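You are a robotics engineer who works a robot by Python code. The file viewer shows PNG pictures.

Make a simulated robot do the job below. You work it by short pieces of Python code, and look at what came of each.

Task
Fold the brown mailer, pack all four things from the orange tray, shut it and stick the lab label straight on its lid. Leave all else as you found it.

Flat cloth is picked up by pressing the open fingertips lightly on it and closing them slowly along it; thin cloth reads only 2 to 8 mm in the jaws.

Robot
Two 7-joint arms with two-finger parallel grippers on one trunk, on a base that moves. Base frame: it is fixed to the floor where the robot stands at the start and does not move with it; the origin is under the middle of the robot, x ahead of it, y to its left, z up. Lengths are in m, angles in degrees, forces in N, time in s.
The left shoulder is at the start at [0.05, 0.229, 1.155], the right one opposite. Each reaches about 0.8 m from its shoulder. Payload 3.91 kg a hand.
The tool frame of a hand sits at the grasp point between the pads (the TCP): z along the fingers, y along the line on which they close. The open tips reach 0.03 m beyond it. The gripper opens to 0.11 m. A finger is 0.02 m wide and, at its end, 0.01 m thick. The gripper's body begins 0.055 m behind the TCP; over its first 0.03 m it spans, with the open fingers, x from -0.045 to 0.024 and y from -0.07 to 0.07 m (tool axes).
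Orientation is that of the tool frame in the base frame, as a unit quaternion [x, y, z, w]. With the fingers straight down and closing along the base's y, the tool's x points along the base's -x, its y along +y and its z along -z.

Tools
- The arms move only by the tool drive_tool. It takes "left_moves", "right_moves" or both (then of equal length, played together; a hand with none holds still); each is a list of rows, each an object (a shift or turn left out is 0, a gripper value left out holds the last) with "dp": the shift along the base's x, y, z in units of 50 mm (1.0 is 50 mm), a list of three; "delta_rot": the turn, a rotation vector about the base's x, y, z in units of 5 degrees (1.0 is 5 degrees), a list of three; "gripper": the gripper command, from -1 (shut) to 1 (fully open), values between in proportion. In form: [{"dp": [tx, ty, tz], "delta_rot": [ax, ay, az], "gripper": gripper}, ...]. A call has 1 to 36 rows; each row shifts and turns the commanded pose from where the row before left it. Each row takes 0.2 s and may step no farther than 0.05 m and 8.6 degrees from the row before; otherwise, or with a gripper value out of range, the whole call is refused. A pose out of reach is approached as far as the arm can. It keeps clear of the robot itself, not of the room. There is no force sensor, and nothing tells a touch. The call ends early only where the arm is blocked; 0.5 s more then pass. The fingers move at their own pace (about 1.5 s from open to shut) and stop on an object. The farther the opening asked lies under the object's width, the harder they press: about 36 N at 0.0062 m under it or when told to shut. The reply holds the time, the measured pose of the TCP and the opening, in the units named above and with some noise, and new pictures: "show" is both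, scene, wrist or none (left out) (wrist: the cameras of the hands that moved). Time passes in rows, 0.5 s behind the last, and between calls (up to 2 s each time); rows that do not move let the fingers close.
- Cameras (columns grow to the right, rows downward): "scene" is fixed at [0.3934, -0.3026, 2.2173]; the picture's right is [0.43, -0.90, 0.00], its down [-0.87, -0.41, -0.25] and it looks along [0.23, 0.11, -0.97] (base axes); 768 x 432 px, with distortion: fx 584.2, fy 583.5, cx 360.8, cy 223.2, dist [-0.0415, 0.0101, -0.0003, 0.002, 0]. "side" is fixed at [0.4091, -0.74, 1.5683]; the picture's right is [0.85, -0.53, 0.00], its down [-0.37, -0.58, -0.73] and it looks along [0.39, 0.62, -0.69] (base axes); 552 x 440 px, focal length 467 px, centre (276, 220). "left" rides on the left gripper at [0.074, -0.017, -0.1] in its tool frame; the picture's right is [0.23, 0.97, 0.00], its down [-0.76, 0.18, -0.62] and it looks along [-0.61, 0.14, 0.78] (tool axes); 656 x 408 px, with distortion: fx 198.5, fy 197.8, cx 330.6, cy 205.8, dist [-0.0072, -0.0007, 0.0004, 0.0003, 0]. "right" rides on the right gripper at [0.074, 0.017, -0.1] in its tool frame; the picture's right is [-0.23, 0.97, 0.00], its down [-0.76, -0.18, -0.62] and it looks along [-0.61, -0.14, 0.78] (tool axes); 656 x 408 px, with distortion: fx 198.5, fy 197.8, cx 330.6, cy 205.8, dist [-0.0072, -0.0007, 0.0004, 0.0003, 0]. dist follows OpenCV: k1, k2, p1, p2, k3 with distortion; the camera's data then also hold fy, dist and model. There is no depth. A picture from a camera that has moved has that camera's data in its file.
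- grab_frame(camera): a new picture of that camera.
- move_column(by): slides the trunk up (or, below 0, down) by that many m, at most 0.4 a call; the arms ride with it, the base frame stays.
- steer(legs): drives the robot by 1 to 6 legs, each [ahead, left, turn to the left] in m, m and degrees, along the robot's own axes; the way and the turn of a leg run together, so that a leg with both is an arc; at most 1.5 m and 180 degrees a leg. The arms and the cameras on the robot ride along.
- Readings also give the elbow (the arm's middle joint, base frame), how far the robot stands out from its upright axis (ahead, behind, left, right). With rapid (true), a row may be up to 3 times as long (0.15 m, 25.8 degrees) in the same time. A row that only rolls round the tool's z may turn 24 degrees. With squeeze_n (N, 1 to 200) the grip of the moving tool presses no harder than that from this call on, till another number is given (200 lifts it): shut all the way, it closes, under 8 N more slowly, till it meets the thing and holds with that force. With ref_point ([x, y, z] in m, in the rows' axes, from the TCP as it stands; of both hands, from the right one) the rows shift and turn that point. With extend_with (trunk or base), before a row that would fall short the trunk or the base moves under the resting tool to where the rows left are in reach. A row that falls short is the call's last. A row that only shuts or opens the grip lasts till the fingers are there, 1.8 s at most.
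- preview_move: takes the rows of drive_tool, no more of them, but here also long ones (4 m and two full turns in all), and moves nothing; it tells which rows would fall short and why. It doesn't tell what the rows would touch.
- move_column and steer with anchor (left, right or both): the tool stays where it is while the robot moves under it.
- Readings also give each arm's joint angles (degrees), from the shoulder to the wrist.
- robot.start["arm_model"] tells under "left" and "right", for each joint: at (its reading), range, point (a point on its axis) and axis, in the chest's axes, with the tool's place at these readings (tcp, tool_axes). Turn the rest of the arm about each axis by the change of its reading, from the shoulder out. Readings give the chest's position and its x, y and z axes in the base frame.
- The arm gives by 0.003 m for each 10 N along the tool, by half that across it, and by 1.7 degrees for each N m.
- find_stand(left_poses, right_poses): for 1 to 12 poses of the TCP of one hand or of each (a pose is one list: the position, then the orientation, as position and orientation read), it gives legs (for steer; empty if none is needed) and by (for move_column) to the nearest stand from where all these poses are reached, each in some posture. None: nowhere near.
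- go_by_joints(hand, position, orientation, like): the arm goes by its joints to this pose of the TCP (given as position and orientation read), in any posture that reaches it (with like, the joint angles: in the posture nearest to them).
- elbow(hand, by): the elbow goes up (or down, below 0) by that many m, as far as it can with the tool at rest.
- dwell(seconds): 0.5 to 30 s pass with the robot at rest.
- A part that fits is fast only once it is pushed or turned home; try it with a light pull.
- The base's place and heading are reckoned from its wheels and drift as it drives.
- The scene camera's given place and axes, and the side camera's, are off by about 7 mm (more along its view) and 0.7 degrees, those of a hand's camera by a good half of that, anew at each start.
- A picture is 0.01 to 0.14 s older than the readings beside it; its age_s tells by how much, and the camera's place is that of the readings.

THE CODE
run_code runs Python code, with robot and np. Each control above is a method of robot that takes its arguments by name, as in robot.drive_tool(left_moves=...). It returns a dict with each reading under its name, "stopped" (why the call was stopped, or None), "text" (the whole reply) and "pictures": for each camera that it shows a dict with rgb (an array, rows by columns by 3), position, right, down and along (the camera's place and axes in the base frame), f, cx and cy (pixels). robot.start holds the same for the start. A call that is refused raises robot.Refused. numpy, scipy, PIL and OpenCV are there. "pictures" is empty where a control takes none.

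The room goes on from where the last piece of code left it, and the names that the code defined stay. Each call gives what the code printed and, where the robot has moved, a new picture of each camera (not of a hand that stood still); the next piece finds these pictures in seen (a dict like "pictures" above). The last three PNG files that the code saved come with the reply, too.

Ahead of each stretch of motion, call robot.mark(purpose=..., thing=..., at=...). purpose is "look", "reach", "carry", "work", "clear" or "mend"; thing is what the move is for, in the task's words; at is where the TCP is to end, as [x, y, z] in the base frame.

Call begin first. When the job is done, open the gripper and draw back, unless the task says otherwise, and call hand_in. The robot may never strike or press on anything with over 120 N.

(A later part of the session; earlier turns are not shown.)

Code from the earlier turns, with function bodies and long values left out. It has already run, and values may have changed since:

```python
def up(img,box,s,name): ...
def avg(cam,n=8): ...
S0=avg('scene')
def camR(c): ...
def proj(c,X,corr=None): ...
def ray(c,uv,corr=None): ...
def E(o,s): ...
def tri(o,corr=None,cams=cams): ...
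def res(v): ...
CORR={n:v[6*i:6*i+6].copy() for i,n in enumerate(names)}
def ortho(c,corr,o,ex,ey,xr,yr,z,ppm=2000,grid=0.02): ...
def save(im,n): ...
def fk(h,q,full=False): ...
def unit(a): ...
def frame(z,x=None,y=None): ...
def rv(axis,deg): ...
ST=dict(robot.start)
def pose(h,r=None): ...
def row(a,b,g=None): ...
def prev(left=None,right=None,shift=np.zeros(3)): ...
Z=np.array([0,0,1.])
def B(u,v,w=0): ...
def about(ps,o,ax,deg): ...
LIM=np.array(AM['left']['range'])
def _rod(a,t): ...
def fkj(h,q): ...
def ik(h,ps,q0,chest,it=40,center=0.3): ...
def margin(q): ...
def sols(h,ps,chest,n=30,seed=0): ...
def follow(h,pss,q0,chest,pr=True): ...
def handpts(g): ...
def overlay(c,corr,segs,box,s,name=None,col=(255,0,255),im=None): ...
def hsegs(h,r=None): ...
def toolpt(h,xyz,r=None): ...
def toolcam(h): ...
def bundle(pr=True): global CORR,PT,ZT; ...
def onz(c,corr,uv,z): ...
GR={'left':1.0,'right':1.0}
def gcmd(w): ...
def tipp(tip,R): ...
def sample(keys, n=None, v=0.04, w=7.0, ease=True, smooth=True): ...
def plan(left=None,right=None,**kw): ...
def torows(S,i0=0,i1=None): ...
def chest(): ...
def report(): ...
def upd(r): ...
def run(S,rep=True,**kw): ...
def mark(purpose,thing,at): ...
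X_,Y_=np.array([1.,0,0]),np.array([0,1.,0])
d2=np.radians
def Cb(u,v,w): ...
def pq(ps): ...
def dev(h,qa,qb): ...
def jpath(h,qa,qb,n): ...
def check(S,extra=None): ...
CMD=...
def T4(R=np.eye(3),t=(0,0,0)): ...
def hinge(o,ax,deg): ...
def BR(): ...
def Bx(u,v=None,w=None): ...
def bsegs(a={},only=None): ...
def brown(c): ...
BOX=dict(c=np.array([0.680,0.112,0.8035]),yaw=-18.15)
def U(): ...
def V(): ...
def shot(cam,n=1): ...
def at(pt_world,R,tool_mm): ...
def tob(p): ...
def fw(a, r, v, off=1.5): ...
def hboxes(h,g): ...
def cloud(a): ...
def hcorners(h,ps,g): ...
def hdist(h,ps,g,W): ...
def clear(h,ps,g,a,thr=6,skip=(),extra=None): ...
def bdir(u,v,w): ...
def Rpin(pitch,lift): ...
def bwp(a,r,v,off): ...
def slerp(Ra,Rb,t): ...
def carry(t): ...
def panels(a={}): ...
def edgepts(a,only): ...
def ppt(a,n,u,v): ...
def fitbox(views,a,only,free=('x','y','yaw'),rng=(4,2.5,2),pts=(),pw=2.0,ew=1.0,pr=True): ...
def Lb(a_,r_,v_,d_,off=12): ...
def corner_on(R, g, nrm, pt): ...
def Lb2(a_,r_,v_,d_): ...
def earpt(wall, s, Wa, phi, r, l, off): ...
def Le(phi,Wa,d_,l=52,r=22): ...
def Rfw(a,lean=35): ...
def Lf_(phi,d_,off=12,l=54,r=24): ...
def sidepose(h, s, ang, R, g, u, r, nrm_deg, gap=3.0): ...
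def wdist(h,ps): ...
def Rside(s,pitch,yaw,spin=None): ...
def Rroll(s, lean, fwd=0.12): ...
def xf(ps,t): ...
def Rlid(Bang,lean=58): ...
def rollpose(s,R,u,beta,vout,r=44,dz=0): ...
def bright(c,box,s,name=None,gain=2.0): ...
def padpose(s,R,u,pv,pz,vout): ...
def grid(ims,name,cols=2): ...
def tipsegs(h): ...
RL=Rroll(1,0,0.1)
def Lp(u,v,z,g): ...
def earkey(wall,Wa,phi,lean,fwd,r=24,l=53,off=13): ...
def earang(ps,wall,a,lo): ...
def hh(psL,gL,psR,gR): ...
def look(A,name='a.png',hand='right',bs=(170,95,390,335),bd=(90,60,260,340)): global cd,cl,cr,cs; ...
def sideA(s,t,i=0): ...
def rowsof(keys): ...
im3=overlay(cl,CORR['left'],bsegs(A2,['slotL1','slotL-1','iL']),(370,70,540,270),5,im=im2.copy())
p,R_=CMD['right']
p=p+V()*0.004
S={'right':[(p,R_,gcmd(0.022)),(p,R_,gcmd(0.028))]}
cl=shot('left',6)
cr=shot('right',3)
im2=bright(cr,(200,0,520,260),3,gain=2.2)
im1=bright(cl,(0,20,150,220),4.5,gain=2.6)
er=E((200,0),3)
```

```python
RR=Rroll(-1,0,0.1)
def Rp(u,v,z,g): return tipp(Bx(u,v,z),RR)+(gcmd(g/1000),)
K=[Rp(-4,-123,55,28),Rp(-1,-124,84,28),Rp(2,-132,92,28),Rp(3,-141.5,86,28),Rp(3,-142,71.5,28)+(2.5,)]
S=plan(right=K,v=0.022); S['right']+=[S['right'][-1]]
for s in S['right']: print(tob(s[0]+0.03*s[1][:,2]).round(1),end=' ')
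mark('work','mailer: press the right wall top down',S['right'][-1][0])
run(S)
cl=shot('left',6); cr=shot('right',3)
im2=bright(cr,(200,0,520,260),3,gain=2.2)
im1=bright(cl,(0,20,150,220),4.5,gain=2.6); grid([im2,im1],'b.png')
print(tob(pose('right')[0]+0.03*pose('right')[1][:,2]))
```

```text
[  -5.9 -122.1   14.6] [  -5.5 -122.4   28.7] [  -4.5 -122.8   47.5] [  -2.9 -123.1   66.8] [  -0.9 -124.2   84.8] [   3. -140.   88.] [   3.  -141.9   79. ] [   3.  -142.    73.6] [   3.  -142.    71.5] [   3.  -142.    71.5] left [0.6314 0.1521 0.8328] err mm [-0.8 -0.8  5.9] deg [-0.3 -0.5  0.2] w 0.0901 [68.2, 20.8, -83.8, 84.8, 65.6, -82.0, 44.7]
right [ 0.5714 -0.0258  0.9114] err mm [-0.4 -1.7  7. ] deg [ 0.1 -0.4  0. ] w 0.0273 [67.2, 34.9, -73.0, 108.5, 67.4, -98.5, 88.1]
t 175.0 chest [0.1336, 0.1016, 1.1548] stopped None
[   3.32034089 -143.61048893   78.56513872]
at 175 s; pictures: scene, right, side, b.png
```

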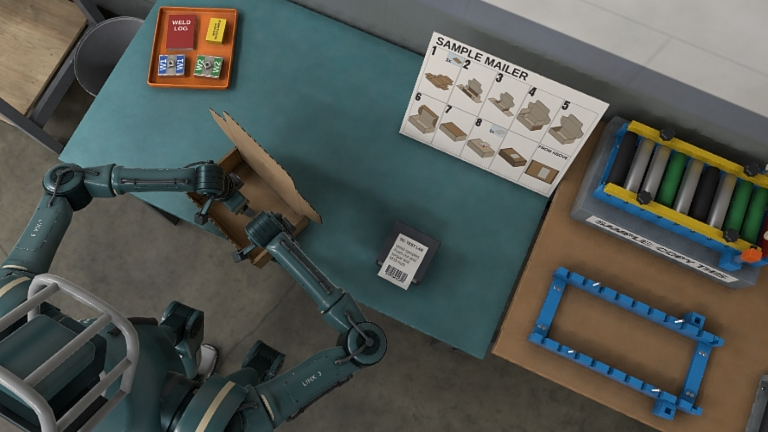

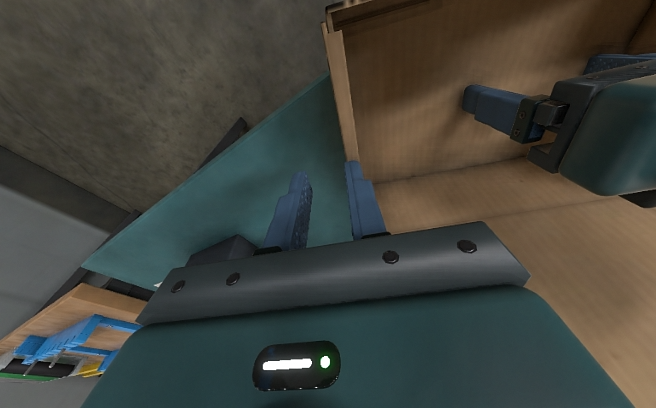

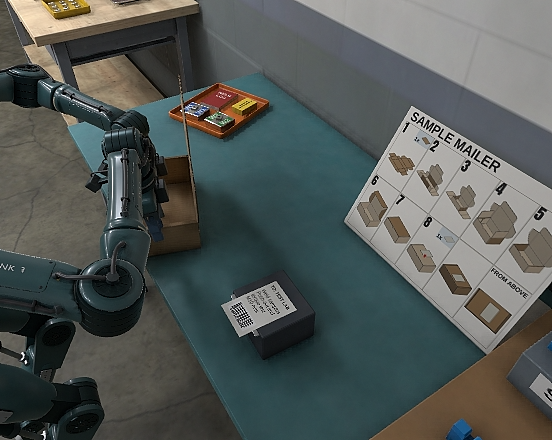

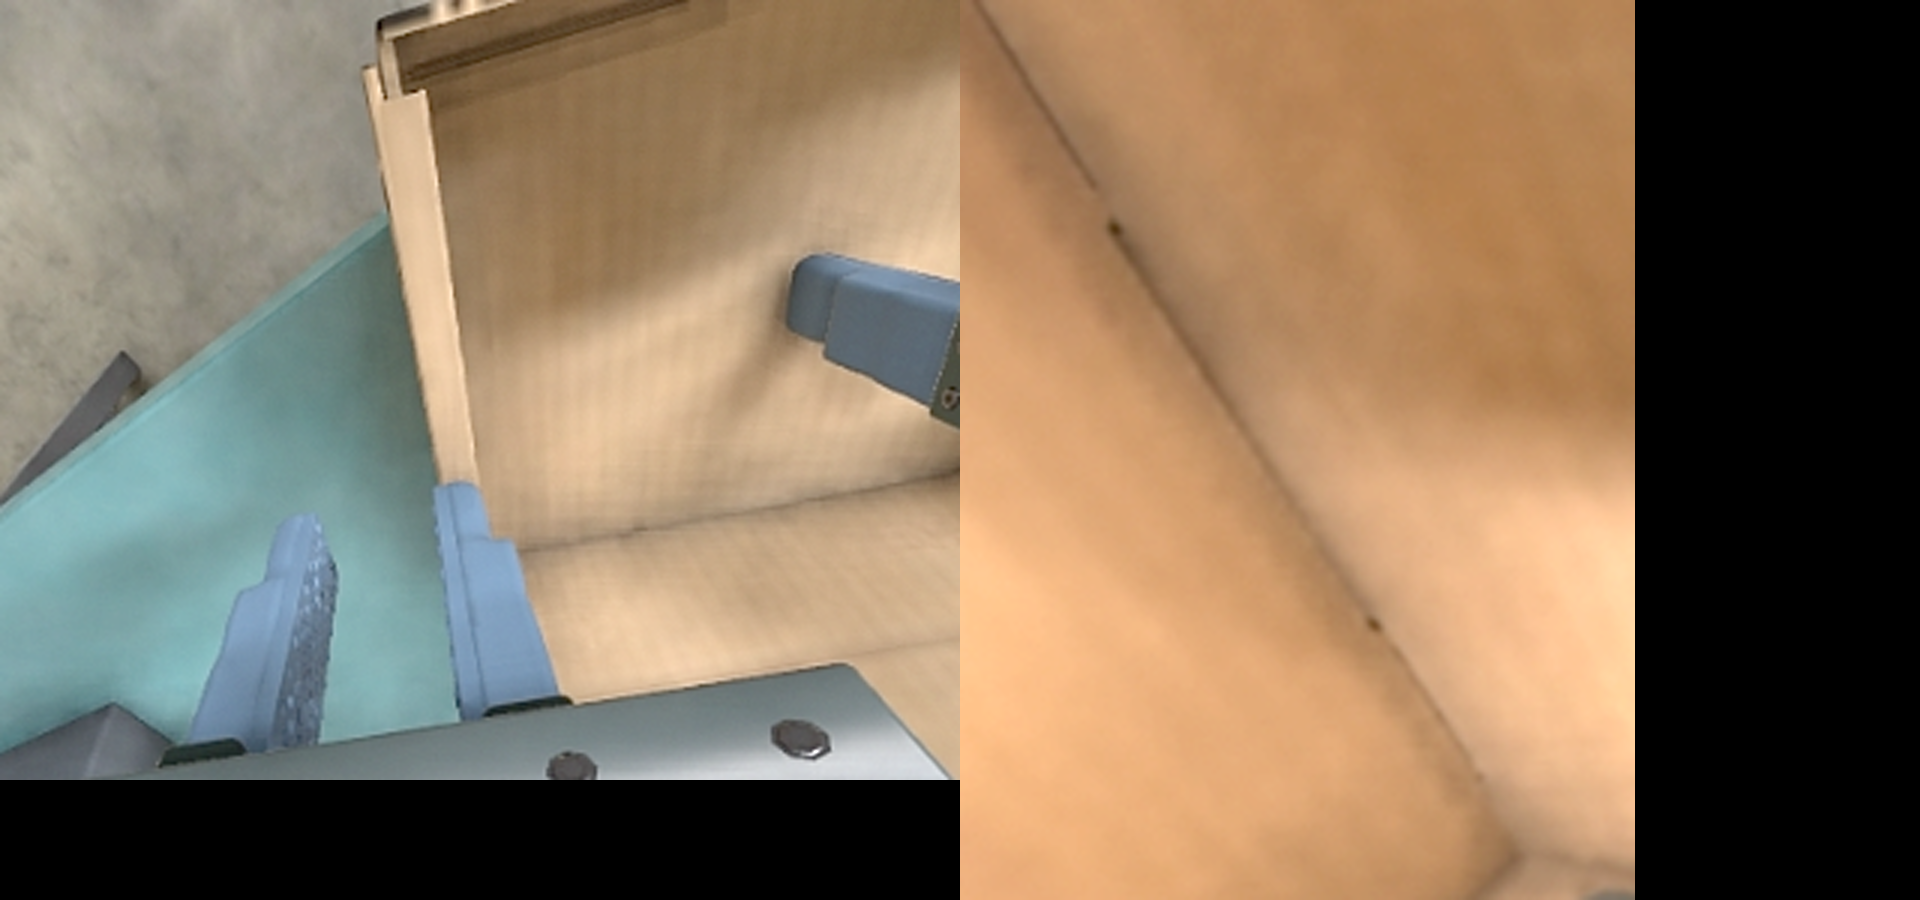

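```python
cs=shot('scene',10); cd=shot('side',10)
bs=(140,0,245,95); bd=(165,78,275,142)
save(bright(cs,bs,11,gain=1.5),'a.png'); save(bright(cd,bd,13,gain=1.5),'b.png')
```

```text
at 175 s; pictures: a.png, b.png
```

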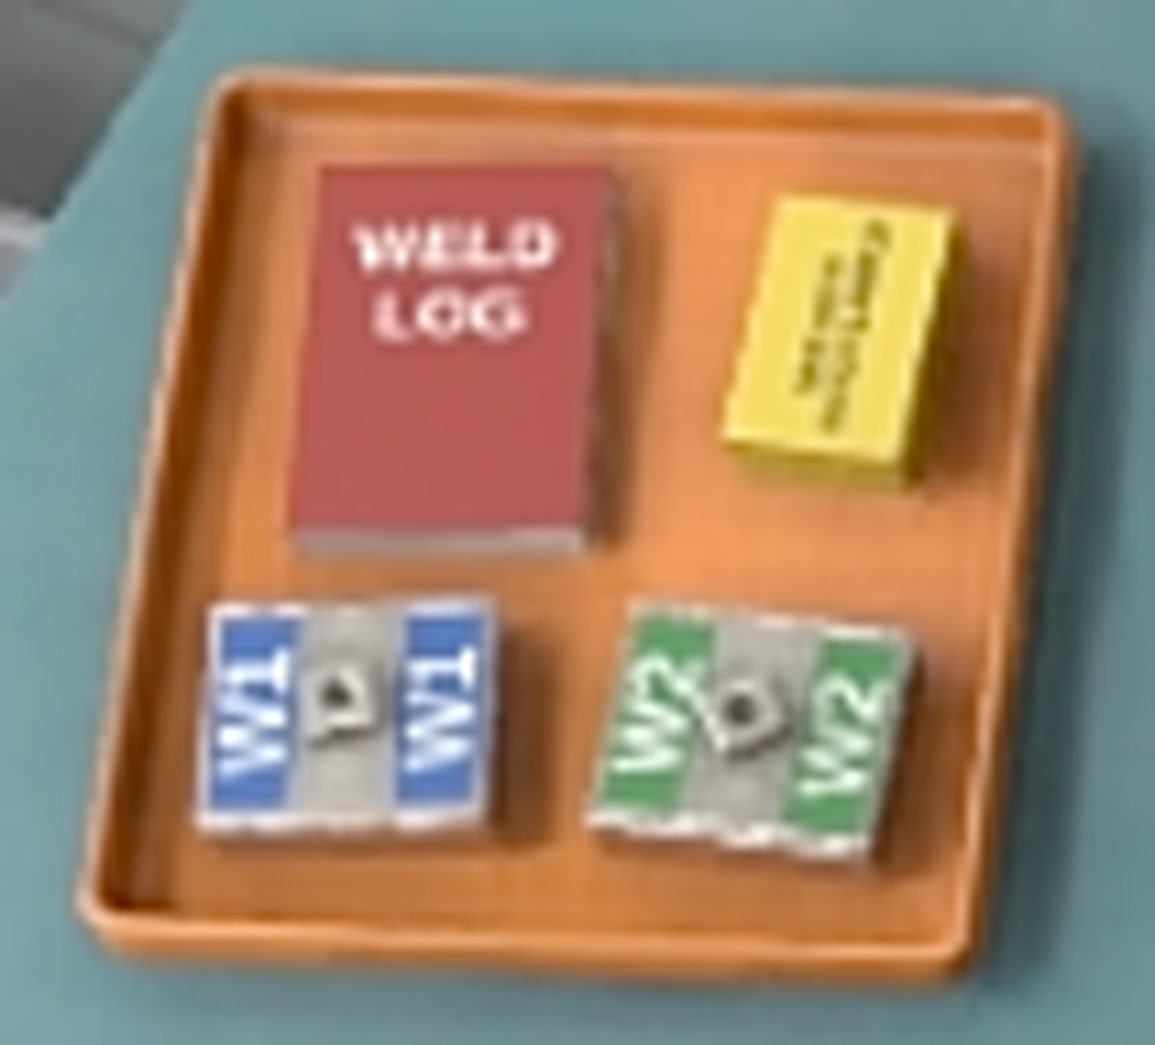

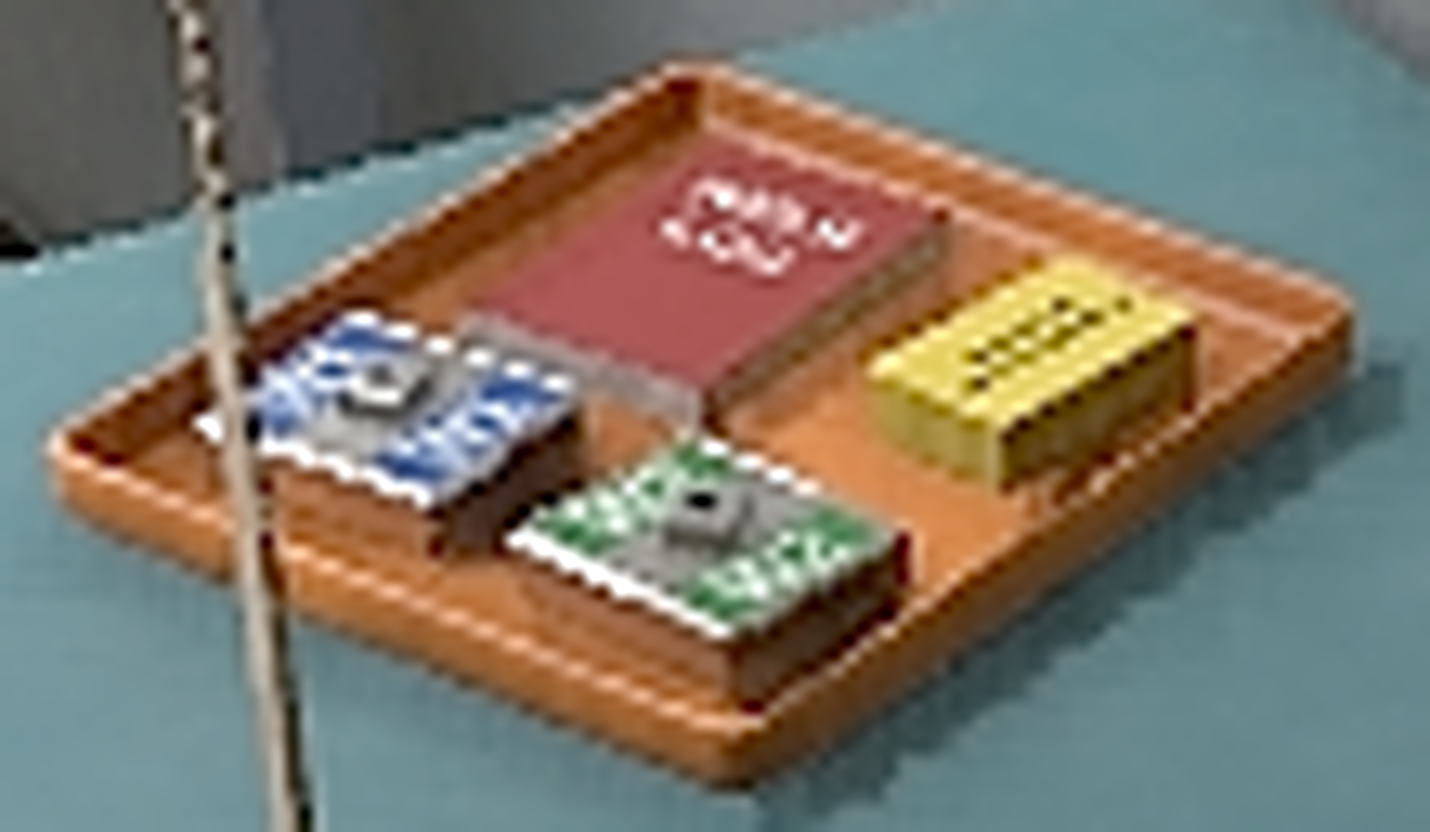

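```python
es=E(bs[:2],11); ed=E(bd[:2],13); cams2={'scene':cs,'side':cd}
OB={'book':[((320,167),(722,135)),((610,170),(947,212)),((582,530),(697,392)),((292,530),(462,312))],
    'yellow':[((782,192),(1065,252)),((958,210),(1200,315)),((905,462),(992,428)),((722,438),(868,370))],
    'blue':[((210,603),(355,310)),((495,597),(585,380)),((485,828),(430,505)),((197,832),(195,425))],
    'green':[((635,597),(690,435)),((918,628),(905,532)),((870,858),(730,638)),((585,825),(503,540))],
    'tray':[((222,68),(692,55)),((1068,100),(1365,305)),((965,955),(745,735)),((80,920),(42,448))]}
IT={}
for n,P in OB.items():
    W=np.array([tri({'scene':es(*a),'side':ed(*b)},CORR,cams2) for a,b in P]); z=W[:,2].mean()
    W2=np.array([onz(cs,CORR['scene'],es(*a),z) for a,b in P])
    e1=(W2[0]-W2[3]+W2[1]-W2[2])/2; e2_=(W2[0]-W2[1]+W2[3]-W2[2])/2
    y1=np.degrees(np.arctan2(e1[1],e1[0])); y2=np.degrees(np.arctan2(e2_[1],e2_[0]))-90
    IT[n]=dict(c=W2.mean(0),L=np.linalg.norm(e1),W=np.linalg.norm(e2_),yaw=(y1+y2)/2,P=W2)
    print(n,'z',W[:,2].round(4),'c',W2.mean(0).round(4),W.mean(0).round(4),'len %.1f wid %.1f yaw %.1f %.1f'%(IT[n]['L']*1000,IT[n]['W']*1000,y1,y2)); print(W2[:,:2].round(3).tolist())
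# heights of the vertical edges in the side camera
for n,i,uv in[('book',2,(700,430)),('yellow',2,(997,488)),('blue',2,(433,560)),('green',2,(738,700)),('tray',2,(738,788))]:
    zs=np.arange(0.78,0.83,0.0005); pr=proj(cd,np.c_[np.tile(IT[n]['P'][i,:2],(len(zs),1)),zs],CORR['side']); print(n,'bottom z',zs[np.argmin(abs(pr[:,1]-ed(*uv)[1]))].round(4))
print('nut',tri({'scene':es(742,710),'side':ed(700,502)},CORR,cams2),tri({'scene':es(337,693),'side':ed(378,375)},CORR,cams2))
im=bright(cs,(0,250,330,432),3,gain=2.2); im2=bright(cd,(0,230,230,440),2.6,gain=2.6); grid([im,im2],'a.png')
```

```text
book z [0.818  0.8191 0.8178 0.8172] c [0.9928 0.5159 0.818 ] [0.9932 0.5158 0.818 ] len 102.0 wid 73.0 yaw 25.7 24.1
[[1.024, 0.572], [1.054, 0.504], [0.962, 0.461], [0.932, 0.527]]
yellow z [0.8275 0.8258 0.8283 0.8237] c [1.0353 0.4254 0.8263] [1.035  0.4254 0.8263] len 70.5 wid 45.5 yaw 17.2 17.1
[[1.062, 0.457], [1.076, 0.415], [1.008, 0.393], [0.995, 0.437]]
blue z [0.8232 0.8263 0.8236 0.8226] c [0.8913 0.4856 0.8239] [0.8922 0.4854 0.8239] len 62.5 wid 70.5 yaw 27.2 25.6
[[0.904, 0.532], [0.934, 0.468], [0.879, 0.439], [0.848, 0.503]]
green z [0.8216 0.8235 0.8245 0.8223] c [0.9301 0.3938 0.823 ] [0.93   0.3939 0.823 ] len 62.5 wid 70.8 yaw 17.8 17.5
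[[0.949, 0.437], [0.971, 0.37], [0.911, 0.35], [0.89, 0.418]]
tray z [0.8228 0.8186 0.8206 0.8185] c [0.9679 0.4633 0.8201] [0.968  0.4632 0.8201] len 237.0 wid 216.3 yaw 21.9 22.0
[[1.038, 0.608], [1.118, 0.408], [0.899, 0.318], [0.817, 0.52]]
book bottom z 0.8075
yellow bottom z 0.811
blue bottom z 0.81
green bottom z 0.8085
tray bottom z 0.807
nut [0.9291575  0.39367267 0.83210027] [0.89185151 0.48618772 0.83195123]
at 175 s; pictures: a.png
```

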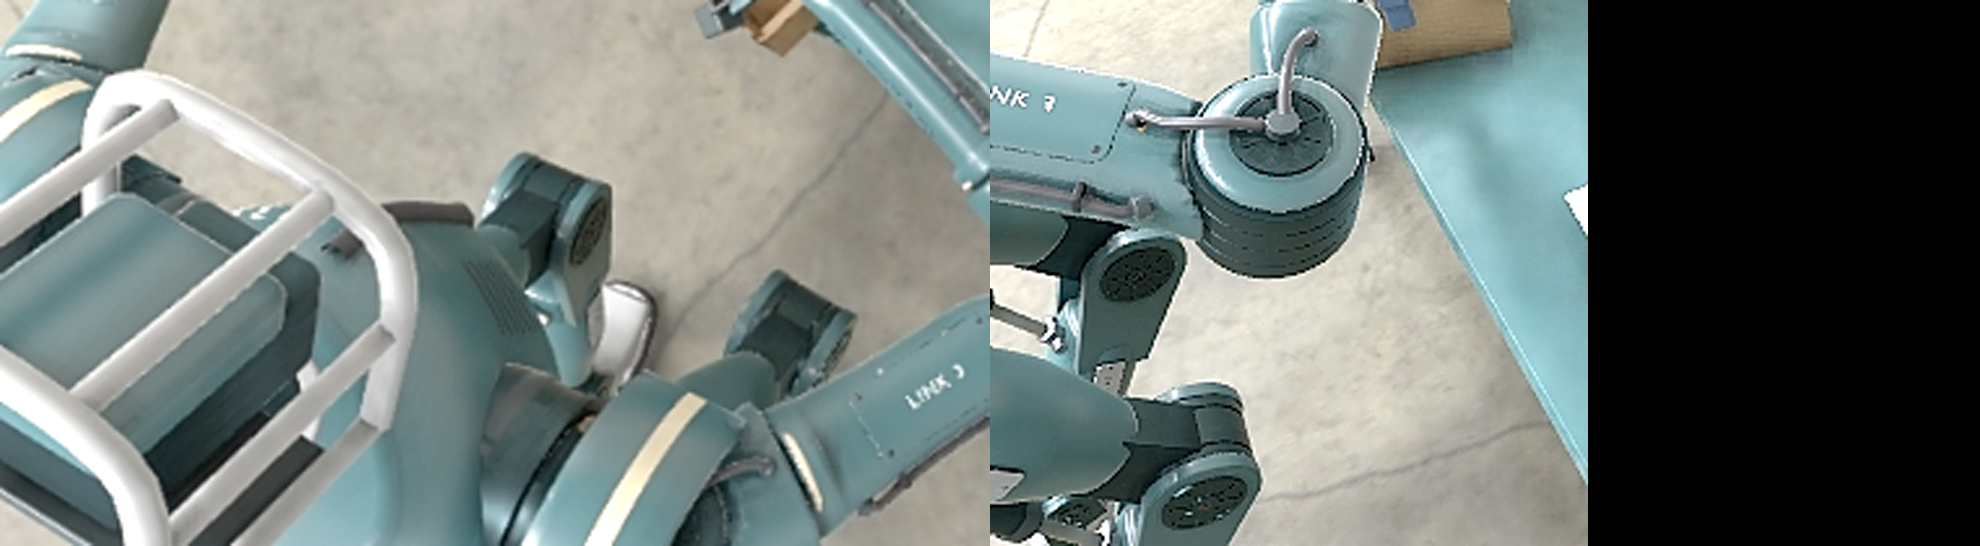

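```python
es2=E((0,250),3); ed2=E((0,230),2.6)
print('left knee hub',tri({'scene':es2(590,230),'side':ed2(145,272)},CORR,cams2).round(3))
print('right knee hub',tri({'scene':es2(835,340),'side':ed2(212,497)},CORR,cams2).round(3))
print(ST['robot x, y, heading'],ST['stands out'])
for k in S0: print(k)
im=bright(S0['left'],(0,0,656,408),1.4,gain=2.0); im2=bright(S0['right'],(0,0,656,408),1.4,gain=2.0)
im3=bright(S0['scene'],(0,0,500,432),1.4,gain=2.0); im4=bright(S0['side'],(0,0,552,440),1.35,gain=2.0)
grid([im,im2,im3,im4],'a.png')
```

```text
left knee hub [0.29  0.188 0.467]
right knee hub [ 0.29  -0.083  0.462]
[0.1362, 0.1016, -0.4] [0.536, 0.295, 0.383, 0.456]
position
right
down
along
f
cx
cy
fy
dist
model
age_s
rgb
Traceback (most recent call last):
  File "code99", line 6, in <module>
    im=bright(S0['left'],(0,0,656,408),1.4,gain=2.0); im2=bright(S0['right'],(0,0,656,408),1.4,gain=2.0)
              ~~^^^^^^^^
KeyError: 'left'
at 175 s; pictures: none, as the robot has not moved
```

```python
P0=robot.start['pictures']; print(P0.keys())
grid([bright(P0['left'],(0,0,656,408),1.4,gain=2.0),bright(P0['right'],(0,0,656,408),1.4,gain=2.0),bright(cr,(0,0,656,408),1.4,gain=2.4),bright(P0['side'],(0,0,552,440),1.3,gain=2.2)],'a.png')
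```

```text
dict_keys(['scene', 'right', 'left', 'side'])
at 175 s; pictures: a.png
```

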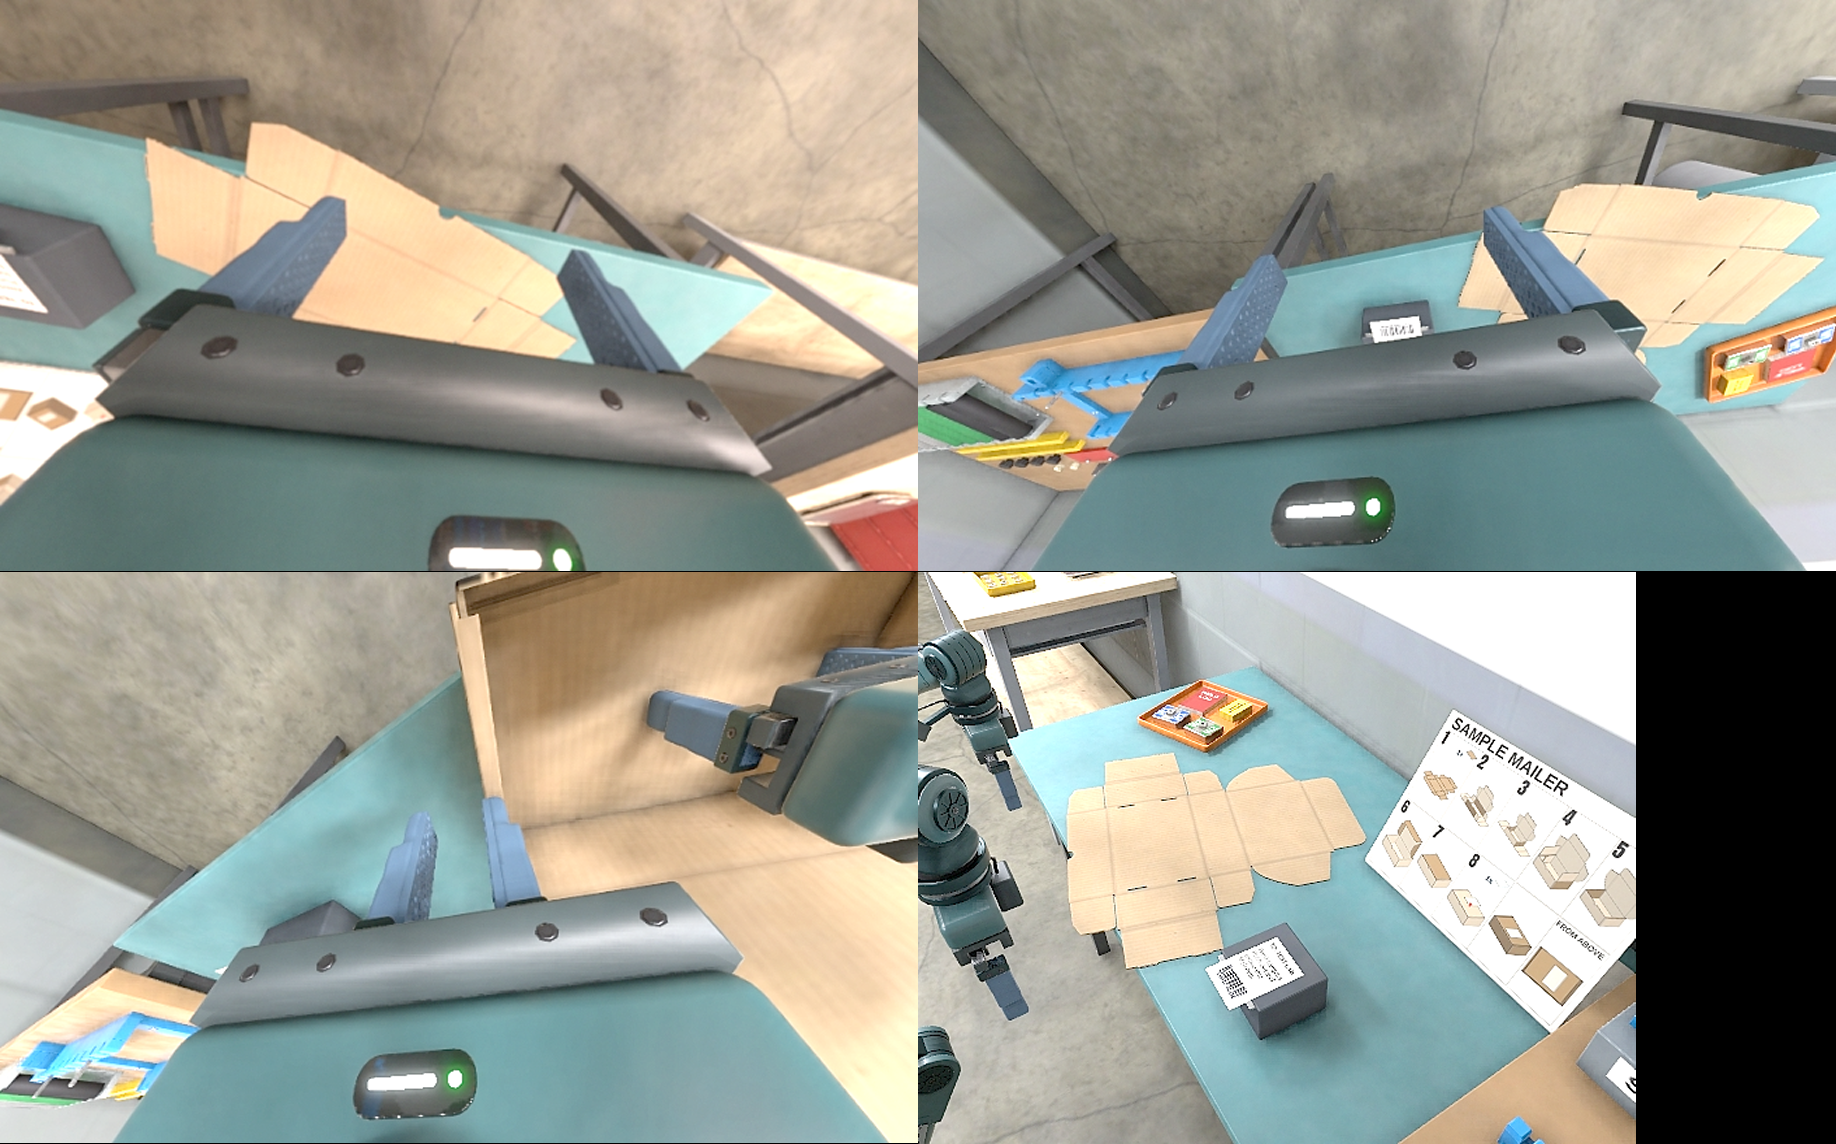

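```python
print(LIM)
def loc(ps,st):
    Rz=rv(Z,-st[2]); return (Rz@(ps[0]-[st[0],st[1],0]),Rz@ps[1])
def best(h,ps,st,q0=None,zc=1.155):
    l=loc(ps,st); ch=np.array([0,0,zc])
    q0=q0 if q0 is not None else ([60,25,-70,85,60,-80,45] if h=='left' else [40,35,-50,105,55,-80,65])
    q,e,el=ik(h,l,q0,ch,50); return q,e,margin(q)
def Rpick(yaw,tilt):
    d=np.array([np.cos(d2(yaw)),np.sin(d2(yaw)),0]); return frame(d*np.sin(d2(tilt))-Z*np.cos(d2(tilt)),x=-d)
def pickp(n,tilt,z=0.807): 
    c=IT[n]['c']; return tipp([c[0],c[1],z],Rpick(IT[n]['yaw'],tilt))
for st in [(0.26,0.25,-20),(0.30,0.27,-20),(0.30,0.22,-10),(0.33,0.2,0),(0.28,0.32,-30),(0.32,0.28,-20)]:
    print(st)
    for n in('book','yellow','blue','green'):
        s=''
        for tilt in(5,12,20,30):
            q,e,m=best('left',pickp(n,tilt),st); s+=' | %d: e%.0f m%.0f el%.0f'%(tilt,e*1000,m,q[3])
        print('  ',n,s)
```

```text
[[ -66.  170.]
 [ -23.  147.]
 [-147.  147.]
 [   2.  144.]
 [-164.  164.]
 [-115.  115.]
 [-172.  172.]]
(0.26, 0.25, -20)
   book  | 5: e0 m19 el21 | 12: e0 m40 el42 | 20: e0 m45 el55 | 30: e0 m49 el67
   yellow  | 5: e32 m2 el4 | 12: e13 m19 el21 | 20: e0 m31 el33 | 30: e0 m48 el50
   blue  | 5: e0 m37 el76 | 12: e0 m39 el83 | 20: e0 m40 el90 | 30: e0 m40 el96
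   green  | 5: e0 m36 el61 | 12: e0 m38 el70 | 20: e0 m40 el78 | 30: e0 m40 el85
(0.3, 0.27, -20)
   book  | 5: e0 m36 el52 | 12: e0 m40 el62 | 20: e0 m43 el71 | 30: e0 m45 el80
   yellow  | 5: e0 m18 el20 | 12: e0 m40 el42 | 20: e0 m44 el55 | 30: e0 m46 el66
   blue  | 5: e0 m36 el88 | 12: e0 m37 el94 | 20: e0 m38 el100 | 30: e0 m36 el106
   green  | 5: e0 m35 el75 | 12: e0 m37 el82 | 20: e0 m37 el88 | 30: e0 m36 el95
(0.3, 0.22, -10)
   book  | 5: e0 m22 el24 | 12: e0 m41 el44 | 20: e0 m44 el57 | 30: e0 m48 el68
   yellow  | 5: e29 m0 el2 | 12: e6 m12 el14 | 20: e0 m34 el36 | 30: e0 m50 el52
   blue  | 5: e0 m36 el77 | 12: e0 m38 el84 | 20: e0 m39 el91 | 30: e0 m39 el97
   green  | 5: e0 m35 el63 | 12: e0 m37 el72 | 20: e0 m39 el79 | 30: e0 m39 el87
(0.33, 0.2, 0)
   book  | 5: e2 m6 el8 | 12: e0 m35 el37 | 20: e0 m44 el52 | 30: e0 m48 el64
   yellow  | 5: e38 m0 el2 | 12: e16 m0 el2 | 20: e0 m27 el29 | 30: e0 m41 el48
   blue  | 5: e0 m35 el73 | 12: e0 m37 el81 | 20: e0 m38 el88 | 30: e0 m38 el95
   green  | 5: e0 m35 el60 | 12: e0 m37 el69 | 20: e0 m39 el77 | 30: e0 m39 el85
(0.28, 0.32, -30)
   book  | 5: e0 m37 el58 | 12: e0 m40 el67 | 20: e0 m43 el75 | 30: e0 m45 el83
   yellow  | 5: e0 m30 el32 | 12: e0 m40 el47 | 20: e0 m43 el59 | 30: e0 m45 el69
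   blue  | 5: e0 m37 el91 | 12: e0 m38 el97 | 20: e0 m38 el102 | 30: e0 m35 el108
   green  | 5: e0 m35 el77 | 12: e0 m37 el84 | 20: e0 m37 el90 | 30: e0 m35 el96
(0.32, 0.28, -20)
   book  | 5: e0 m36 el61 | 12: e0 m39 el70 | 20: e0 m42 el78 | 30: e0 m43 el86
   yellow  | 5: e0 m36 el39 | 12: e0 m39 el52 | 20: e0 m42 el63 | 30: e0 m44 el72
   blue  | 5: e0 m36 el93 | 12: e0 m37 el99 | 20: e0 m36 el105 | 30: e0 m34 el110
   green  | 5: e0 m35 el80 | 12: e0 m36 el87 | 20: e0 m36 el93 | 30: e0 m34 el99
at 175 s; pictures: none, as the robot has not moved
```

```python
def lidf(th,B=90):
    o=np.array([81+77*np.cos(d2(B)),0,-1.5+77*np.sin(d2(B))]); a=d2(th+B-90)
    return o,np.array([-np.sin(a),0,np.cos(a)]),np.array([-np.cos(a),0,-np.sin(a)])
def flapk(sg,th,phi,al=35,s=100,l=42,back=0,B=90,flip=1):
    o,es_,n=lidf(th,B); vv=np.array([0,sg,0.]); d=np.cos(d2(phi))*vv+np.sin(d2(phi))*n
    ax=np.cos(d2(al))*es_+np.sin(d2(al))*d; x=flip*(-np.sin(d2(al))*es_+np.cos(d2(al))*d)
    return tipp(Bx(o+vv*112+es_*s+d*l+ax*back),frame(-BR()@ax,x=BR()@x))
def tuckk(th,tau,al=25,t=32,v=-82,back=0,B=90,flip=1):
    o,es_,n=lidf(th,B); d=np.cos(d2(tau))*es_+np.sin(d2(tau))*n; vv=np.array([0,-1.,0])
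    ax=np.cos(d2(al))*vv+np.sin(d2(al))*d; x=flip*(-np.sin(d2(al))*vv+np.cos(d2(al))*d)
    return tipp(Bx(o+es_*157+d*t+np.array([0,v,0])+ax*back),frame(-BR()@ax,x=BR()@x))
def seq(h,pss,st,q0=None,zc=1.155):
    out=''; q=q0
    for ps in pss:
        q,e,m=best(h,ps,st,q,zc); out+=' [m%.0f%s]'%(m,' E%.0f'%(e*1000) if e>1e-3 else '')
    return out+' '+str(q.round())
Bsave=dict(c=BOX['c'].copy(),yaw=BOX['yaw']); st=(0.30,0.27,-20)
for D in(0.44,0.48,0.52):
    BOX['c']=np.array([st[0]+D*np.cos(d2(st[2])),st[1]+D*np.sin(d2(st[2])),0.803]); BOX['yaw']=st[2]; print(D,BOX['c'].round(3))
    for h,sg in(('left',1),('right',-1)): print('  flap',h,seq(h,[flapk(sg,th,ph) for th,ph in((0,0),(0,30),(0,60),(0,92),(20,92),(35,92),(48,92))],st))
    for fl in(1,-1): print('  tuck',fl,seq('right',[tuckk(0,ta,flip=fl) for ta in(0,30,60,85,110)],st,q0=[40,35,-50,105,55,-80,-100*fl]))
BOX.update(Bsave)
```

```text
0.44 [0.713 0.12  0.803]
  flap left  [m34] [m35] [m21] [m21] [m7] [m6] [m13] [ -4.  26. -50. 131. -59. -63.  68.]
  flap right  [m33] [m35] [m21] [m21] [m7] [m6] [m13] [ -4.  26. -50. 131. -59. -63.  68.]
  tuck 1  [m0 E195] [m0 E268] [m0 E366] [m0 E485] [m36] [ 12.  19.  -5. 108. 103. -55.   9.]
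  tuck -1  [m36] [m41] [m31] [m30] [m3] [  12.   10.    2.  108.   95.  -65. -169.]
0.48 [0.751 0.106 0.803]
  flap left  [m32] [m45] [m30] [m30] [m14] [m12] [m18] [  4.  26. -50. 126. -52. -64.  69.]
  flap right  [m31] [m45] [m30] [m30] [m14] [m12] [m18] [  4.  26. -50. 126. -52. -64.  69.]
  tuck 1  [m0 E218] [m0 E286] [m0 E381] [m0 E498] [m39] [ 19.  16.  -5.  98. 102. -58.   7.]
  tuck -1  [m33] [m45] [m41] [m38] [m0] [  19.    9.    2.   98.   95.  -66. -172.]
0.52 [0.789 0.092 0.803]
  flap left  [m29] [m46] [m40] [m34] [m22] [m19] [m23] [ 13.  27. -52. 121. -47. -64.  71.]
  flap right  [m28] [m46] [m40] [m34] [m22] [m19] [m23] [ 13.  27. -52. 121. -47. -64.  71.]
  tuck 1  [m0 E245] [m0 E306] [m0 E398] [m0 E514] [m37] [ 26.  14.  -5.  88. 102. -60.   4.]
  tuck -1  [m29] [m43] [m51] [m34] [m0 E11] [  26.    7.    2.   88.   95.  -68. -172.]
at 175 s; pictures: none, as the robot has not moved
```

```python
LAB=np.array([(0.713,-0.260),(0.710,-0.336),(0.596,-0.329),(0.600,-0.253)]); lc=np.r_[LAB.mean(0),0.876]; lyaw=-3.2
def labframe(c,yaw,pitch=0): 
    return c,rv(Z,yaw)@rv(Y_,pitch)
def labgrip(Lp_,diag,flip,a=-42,b=0):
    c,Rl=Lp_; z=Rl@np.array([np.cos(d2(diag)),np.sin(d2(diag)),0]); y=Rl[:,2]*flip
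    return tipp(c+Rl@np.array([a,b,0])/1000,frame(z,y=y))
for D in(0.48,0.50):
    BOX['c']=np.array([st[0]+D*np.cos(d2(st[2])),st[1]+D*np.sin(d2(st[2])),0.803]); BOX['yaw']=st[2]; print(D,BOX['c'].round(3))
    print('  tuck',seq('right',[tuckk(0,ta,flip=1) for ta in(110,85,60,30,0)],st,q0=[19,16,-5,98,102,-58,7]))
    for diag in(0,20,35):
        for fl in(1,-1):
            a=labgrip(labframe(lc,lyaw),diag,fl); b=labgrip(labframe(Bx(0,0,90),st[2],10),diag,fl)
            for nm,ps in(('pick',a),('put',b)):
                so=sols('right',loc(ps,st),np.array([0,0,1.155]),n=8); so.sort(key=lambda o:-margin(o[0]))
                print('  ',diag,fl,nm,'cam dir',ps[1][:,0].round(1),[(o[0].round().astype(int).tolist(),int(margin(o[0]))) for o in so[:2]],'wrist',(loc(ps,st)[0]-0.19*loc(ps,st)[1][:,2]).round(2))
BOX.update(Bsave)
```

```text
0.48 [0.751 0.106 0.803]
  tuck  [m38] [m39] [m41] [m46] [m35] [ 64.  32. -41.  73. 113. -80. 122.]
   0 1 pick cam dir [ 0.1  1.  -0. ] [([3, 80, -48, 95, -108, -43, -91], 48), ([-23, 66, -9, 95, 47, 30, 103], 43)] wrist [ 0.28 -0.48  0.88]
   0 1 put cam dir [ 0.3  0.9 -0. ] [([-10, -4, -47, 116, -67, -52, 143], 19)] wrist [0.22 0.   0.94]
   0 -1 pick cam dir [-0.1 -1.   0. ] [([4, 80, -51, 95, -107, -44, 89], 48), ([-6, 12, 38, 95, -82, 53, 10], 35)] wrist [ 0.28 -0.48  0.88]
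   0 -1 put cam dir [-0.3 -0.9  0. ] [([-11, -5, -45, 116, 112, 50, 142], 17), ([100, -19, -144, 116, -152, 107, -112], 2)] wrist [0.22 0.   0.94]
   20 1 pick cam dir [-0.3  1.   0. ] [([15, 77, -55, 78, 33, 54, 126], 46), ([46, 78, -94, 78, -135, -58, -61], 29)] wrist [ 0.31 -0.55  0.88]
   20 1 put cam dir [0.  1.  0.1] [([-15, 1, -34, 123, -27, -31, 112], 20)] wrist [ 0.24 -0.08  0.94]
   20 -1 pick cam dir [ 0.3 -1.   0. ] [([-1, 28, 31, 78, -67, 70, 2], 45)] wrist [ 0.31 -0.55  0.88]
   20 -1 put cam dir [-0.  -1.  -0.1] [] wrist [ 0.24 -0.08  0.94]
   35 1 pick cam dir [-0.5  0.8  0. ] [([60, 70, -109, 60, -145, -75, -48], 18)] wrist [ 0.35 -0.59  0.88]
   35 1 put cam dir [-0.3  1.   0.1] [([-16, -3, -20, 123, -151, 34, -120], 13)] wrist [ 0.26 -0.13  0.93]
   35 -1 pick cam dir [ 0.5 -0.8  0. ] [([8, 41, 15, 60, -52, 82, -7], 33)] wrist [ 0.35 -0.59  0.88]
   35 -1 put cam dir [ 0.3 -1.  -0.1] [] wrist [ 0.26 -0.13  0.93]
0.5 [0.77  0.099 0.803]
  tuck  [m37] [m44] [m46] [m44] [m33] [ 66.  29. -40.  66. 112. -82. 119.]
   0 1 pick cam dir [ 0.1  1.  -0. ] [([3, 80, -48, 95, -108, -43, -91], 48), ([-23, 66, -9, 95, 47, 30, 103], 43)] wrist [ 0.28 -0.48  0.88]
   0 1 put cam dir [ 0.3  0.9 -0. ] [([-7, -4, -45, 113, -65, -51, 142], 18)] wrist [0.24 0.   0.94]
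   0 -1 pick cam dir [-0.1 -1.   0. ] [([4, 80, -51, 95, -107, -44, 89], 48), ([-6, 12, 38, 95, -82, 53, 10], 35)] wrist [ 0.28 -0.48  0.88]
   0 -1 put cam dir [-0.3 -0.9  0. ] [([-8, -6, -43, 113, 115, 49, 141], 16), ([100, -17, -145, 113, -154, 104, -114], 2)] wrist [0.24 0.   0.94]
   20 1 pick cam dir [-0.3  1.   0. ] [([15, 77, -55, 78, 33, 54, 126], 46), ([46, 78, -94, 78, -135, -58, -61], 29)] wrist [ 0.31 -0.55  0.88]
   20 1 put cam dir [0.  1.  0.1] [([-11, 1, -33, 121, -25, -32, 111], 23)] wrist [ 0.26 -0.08  0.94]
   20 -1 pick cam dir [ 0.3 -1.   0. ] [([-1, 28, 31, 78, -67, 70, 2], 45)] wrist [ 0.31 -0.55  0.88]
   20 -1 put cam dir [-0.  -1.  -0.1] [] wrist [ 0.26 -0.08  0.94]
   35 1 pick cam dir [-0.5  0.8  0. ] [([60, 70, -109, 60, -145, -75, -48], 18)] wrist [ 0.35 -0.59  0.88]
   35 1 put cam dir [-0.3  1.   0.1] [([-12, -3, -19, 121, -151, 34, -118], 13)] wrist [ 0.28 -0.13  0.93]
   35 -1 pick cam dir [ 0.5 -0.8  0. ] [([8, 41, 15, 60, -52, 82, -7], 33)] wrist [ 0.35 -0.59  0.88]
   35 -1 put cam dir [ 0.3 -1.  -0.1] [] wrist [ 0.28 -0.13  0.93]
at 175 s; pictures: none, as the robot has not moved
```

```python
dS=np.array([0.138,-0.006,0])
tipL=Bx(0,45,-4)
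KL=[tipp(tipL,RL)+(GR['left'],),tipp(tipL+dS*0.5,Rroll(1,0,0.17))+(GR['left'],),tipp(tipL+dS,Rroll(1,0,0.25))+(GR['left'],)]
Rpark=frame([0.25,0.15,-1],x=[-1,0,0])
KR=[Rp(0,-146,100,28),tipp([0.52,-0.13,0.96],slerp(RR,Rpark,0.5))+(gcmd(0.028),),tipp([0.50,-0.25,0.97],Rpark)+(gcmd(0.028),)]
q,w_=follow('left',[k[:2] for k in KL],ST['left_joint angles'],chest())
q,w_=follow('right',[k[:2] for k in KR],ST['right_joint angles'],chest())
A=dict(sideA(90,90,90),F=86,B=88)
print(clear('left',(KL[-1][0]-dS,KL[-1][1]),0.09,A,thr=12))
```

```text
[ 70.  20. -87.  83.  68. -80.  44.] err 0.000 m 35 [0.46 0.42 1.06]
   [ 71.  14. -85.  66.  68. -75.  34.] err 0.000 m 37 [0.47 0.39 1.06]
   [ 71.   4. -80.  43.  66. -69.  20.] err 0.000 m 27 [0.48 0.33 1.06]
   [ 84.  38. -89. 110.  79. -89.  92.] err 0.000 m 26 [ 0.44 -0.3   1.13]
   [ 91.  65. -86. 129.  85. -86.  74.] err 0.000 m 15 [ 0.33 -0.4   1.16]
   [ 84.  92. -78. 127.  92. -78.  36.] err 0.000 m 17 [ 0.19 -0.44  1.16]
['tip/base -4', 'finger/tL 11', 'finger/iL 11', 'table -3']
at 175 s; pictures: none, as the robot has not moved
```

```python
Rpark=frame([0.5,0.45,-0.74],x=[-1,0.2,0])
KR=[Rp(0,-146,100,28),tipp([0.53,-0.11,0.945],slerp(RR,Rpark,0.4))+(gcmd(0.028),),tipp([0.53,-0.19,0.965],Rpark)+(gcmd(0.028),)]
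q,w_=follow('right',[k[:2] for k in KR],ST['right_joint angles'],chest())
SR=plan(right=KR,v=0.025,w=5); SL=plan(left=KL,v=0.014)
SL['left']=[CMD['left']+(GR['left'],)]*2+SL['left']
n=max(len(SR['right']),len(SL['left'])); print(len(SR['right']),len(SL['left']))
pad=lambda L,n:L+[L[-1]]*(n-len(L))
S={'left':pad(SL['left'],n),'right':pad(SR['right'],n)}
mark('carry','mailer: slide it fully onto the table',S['left'][-1][0])
run(S)
BOX['c']=BOX['c']+dS
look(A,bs=(190,45,410,285),bd=(130,40,300,320))
```

```text
[ 84.  38. -89. 110.  79. -89.  92.] err 0.000 m 26 [ 0.44 -0.3   1.13]
   [ 82.  68. -82. 131.  79. -77.  84.] err 0.000 m 13 [ 0.32 -0.41  1.14]
   [ 70.  98. -78. 131.  96. -41.  48.] err 0.000 m 13 [ 0.16 -0.44  1.17]
13 14
left [0.7638 0.1476 0.8336] err mm [-2.3 -0.8  5.5] deg [ 0.   0.  -0.1] w 0.0902 [71.2, 6.2, -79.1, 47.0, 65.3, -70.5, 21.6]
right [ 0.5138 -0.2027  0.988 ] err mm [-1.2  0.8  0.8] deg [-0.3 -0.2  0.1] w 0.0276 [51.6, 99.3, -60.8, 131.8, 96.9, -38.0, 48.3]
t 178.3 chest [0.1348, 0.1007, 1.1548] stopped None
at 178 s; pictures: scene, right, left, side, a.png
```

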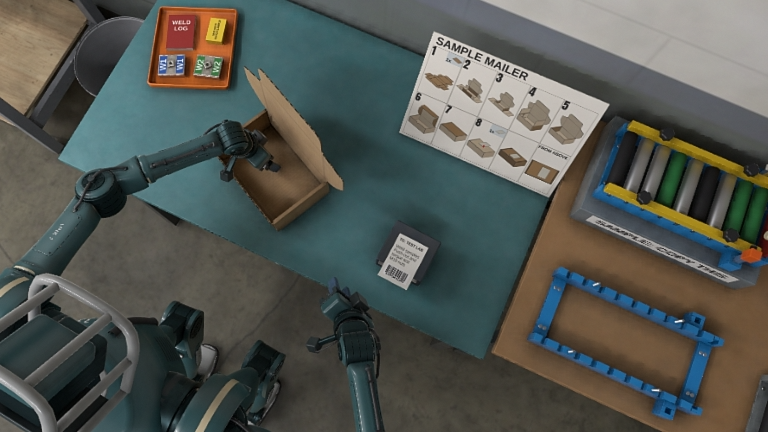

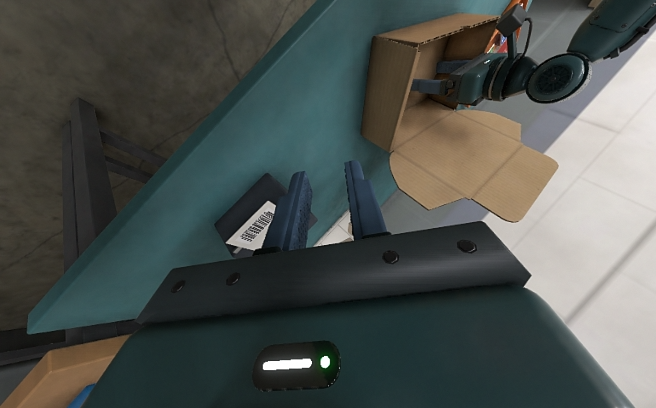

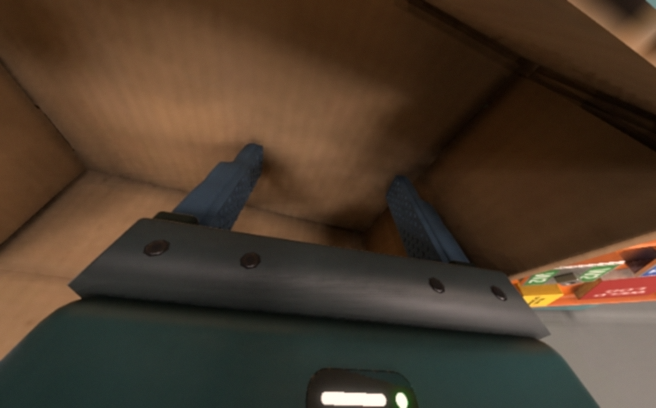

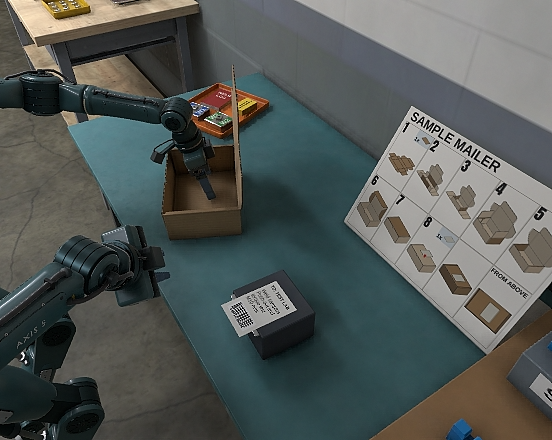

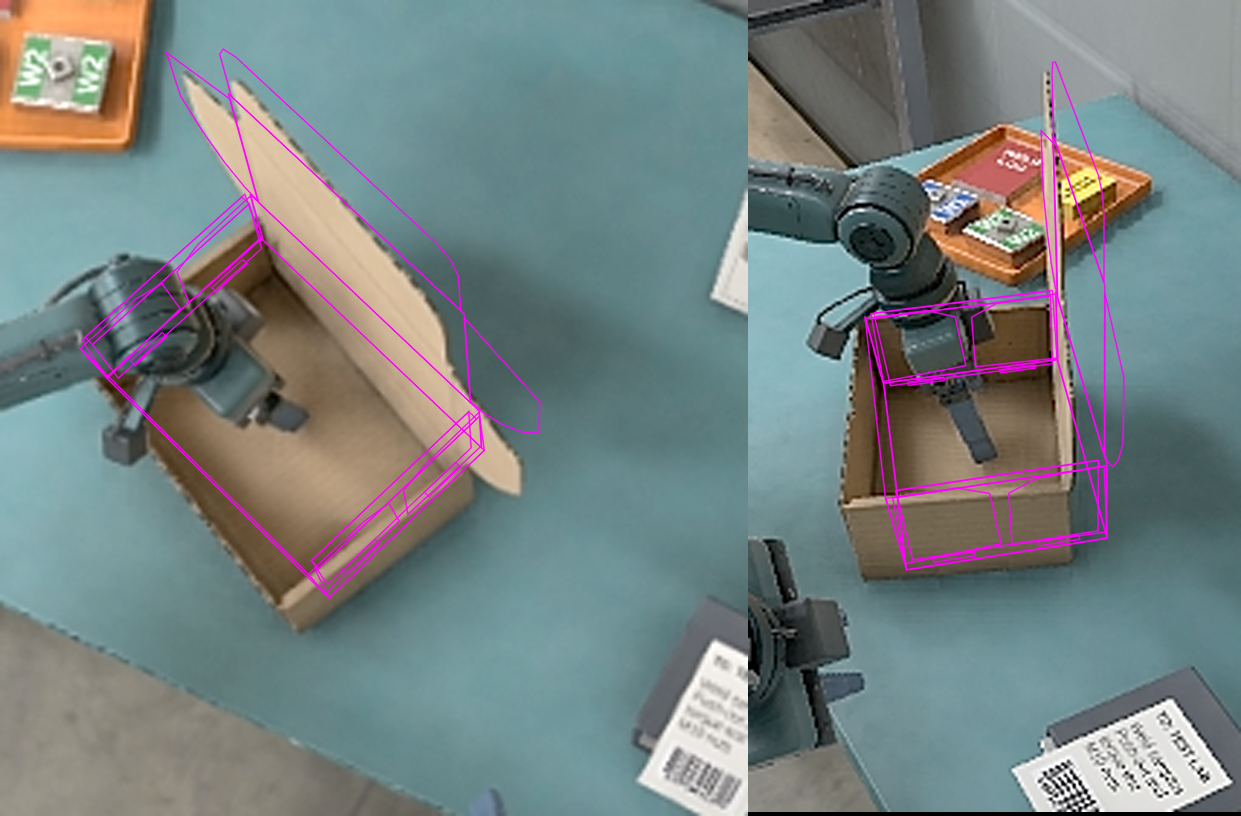

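```python
from scipy.optimize import least_squares
def fitpts(P,a,free=(),pr=True):
    a=dict(a); c0=BOX['c'].copy(); y0=BOX['yaw']
    def f(v):
        BOX['c']=c0+[v[0]/1000,v[1]/1000,0]; BOX['yaw']=y0+v[2]; aa=dict(a)
        for k,x in zip(free,v[3:]): aa[k]=a.get(k,0)+x
        r=[proj(c,Bx(ppt(aa,*m) if isinstance(m[0],str) else np.array(m,float)),CORR[n])[0]-np.array(uv) for n,c,m,uv in P]
        return np.concatenate(r),aa
    s=least_squares(lambda v:f(v)[0],np.zeros(3+len(free))); r,aa=f(s.x)
    if pr: print(BOX,{k:round(aa[k],1) for k in free},np.linalg.norm(r.reshape(-1,2),axis=1).round(1))
    return aa
es=E((190,45),3.4); ed=E((130,40),2.9)
P=[('scene',cs,(-82,-125.5,-3),es(298,630)),('side',cd,(-82,-125.5,-3),ed(866-748,580)),('side',cd,(82,-125.5,-3),ed(1072-748,562)),('scene',cs,(82,-125.5,-3),es(473,505)),
   ('scene',cs,('fL',285,181),es(186,75)),('scene',cs,('fR',227,-181),es(521,494)),('scene',cs,(80,115.5,0),es(272,275))]
A=fitpts(P,A,('B',))
look(A,bs=(190,45,410,285),bd=(130,40,300,320))
im=overlay(cr,CORR['right'],bsegs(A),(340,0,580,240),4,im=bright(cr,(340,0,580,240),4,gain=1.8)); save(im,'b.png')
```

```text
{'c': array([0.73391314, 0.09998255, 0.803     ]), 'yaw': np.float64(-25.570609566518648)} {'B': np.float64(87.6)} [1.5 1.4 1.  1.5 0.3 1.1 1.5]
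at 178 s; pictures: a.png, b.png
```

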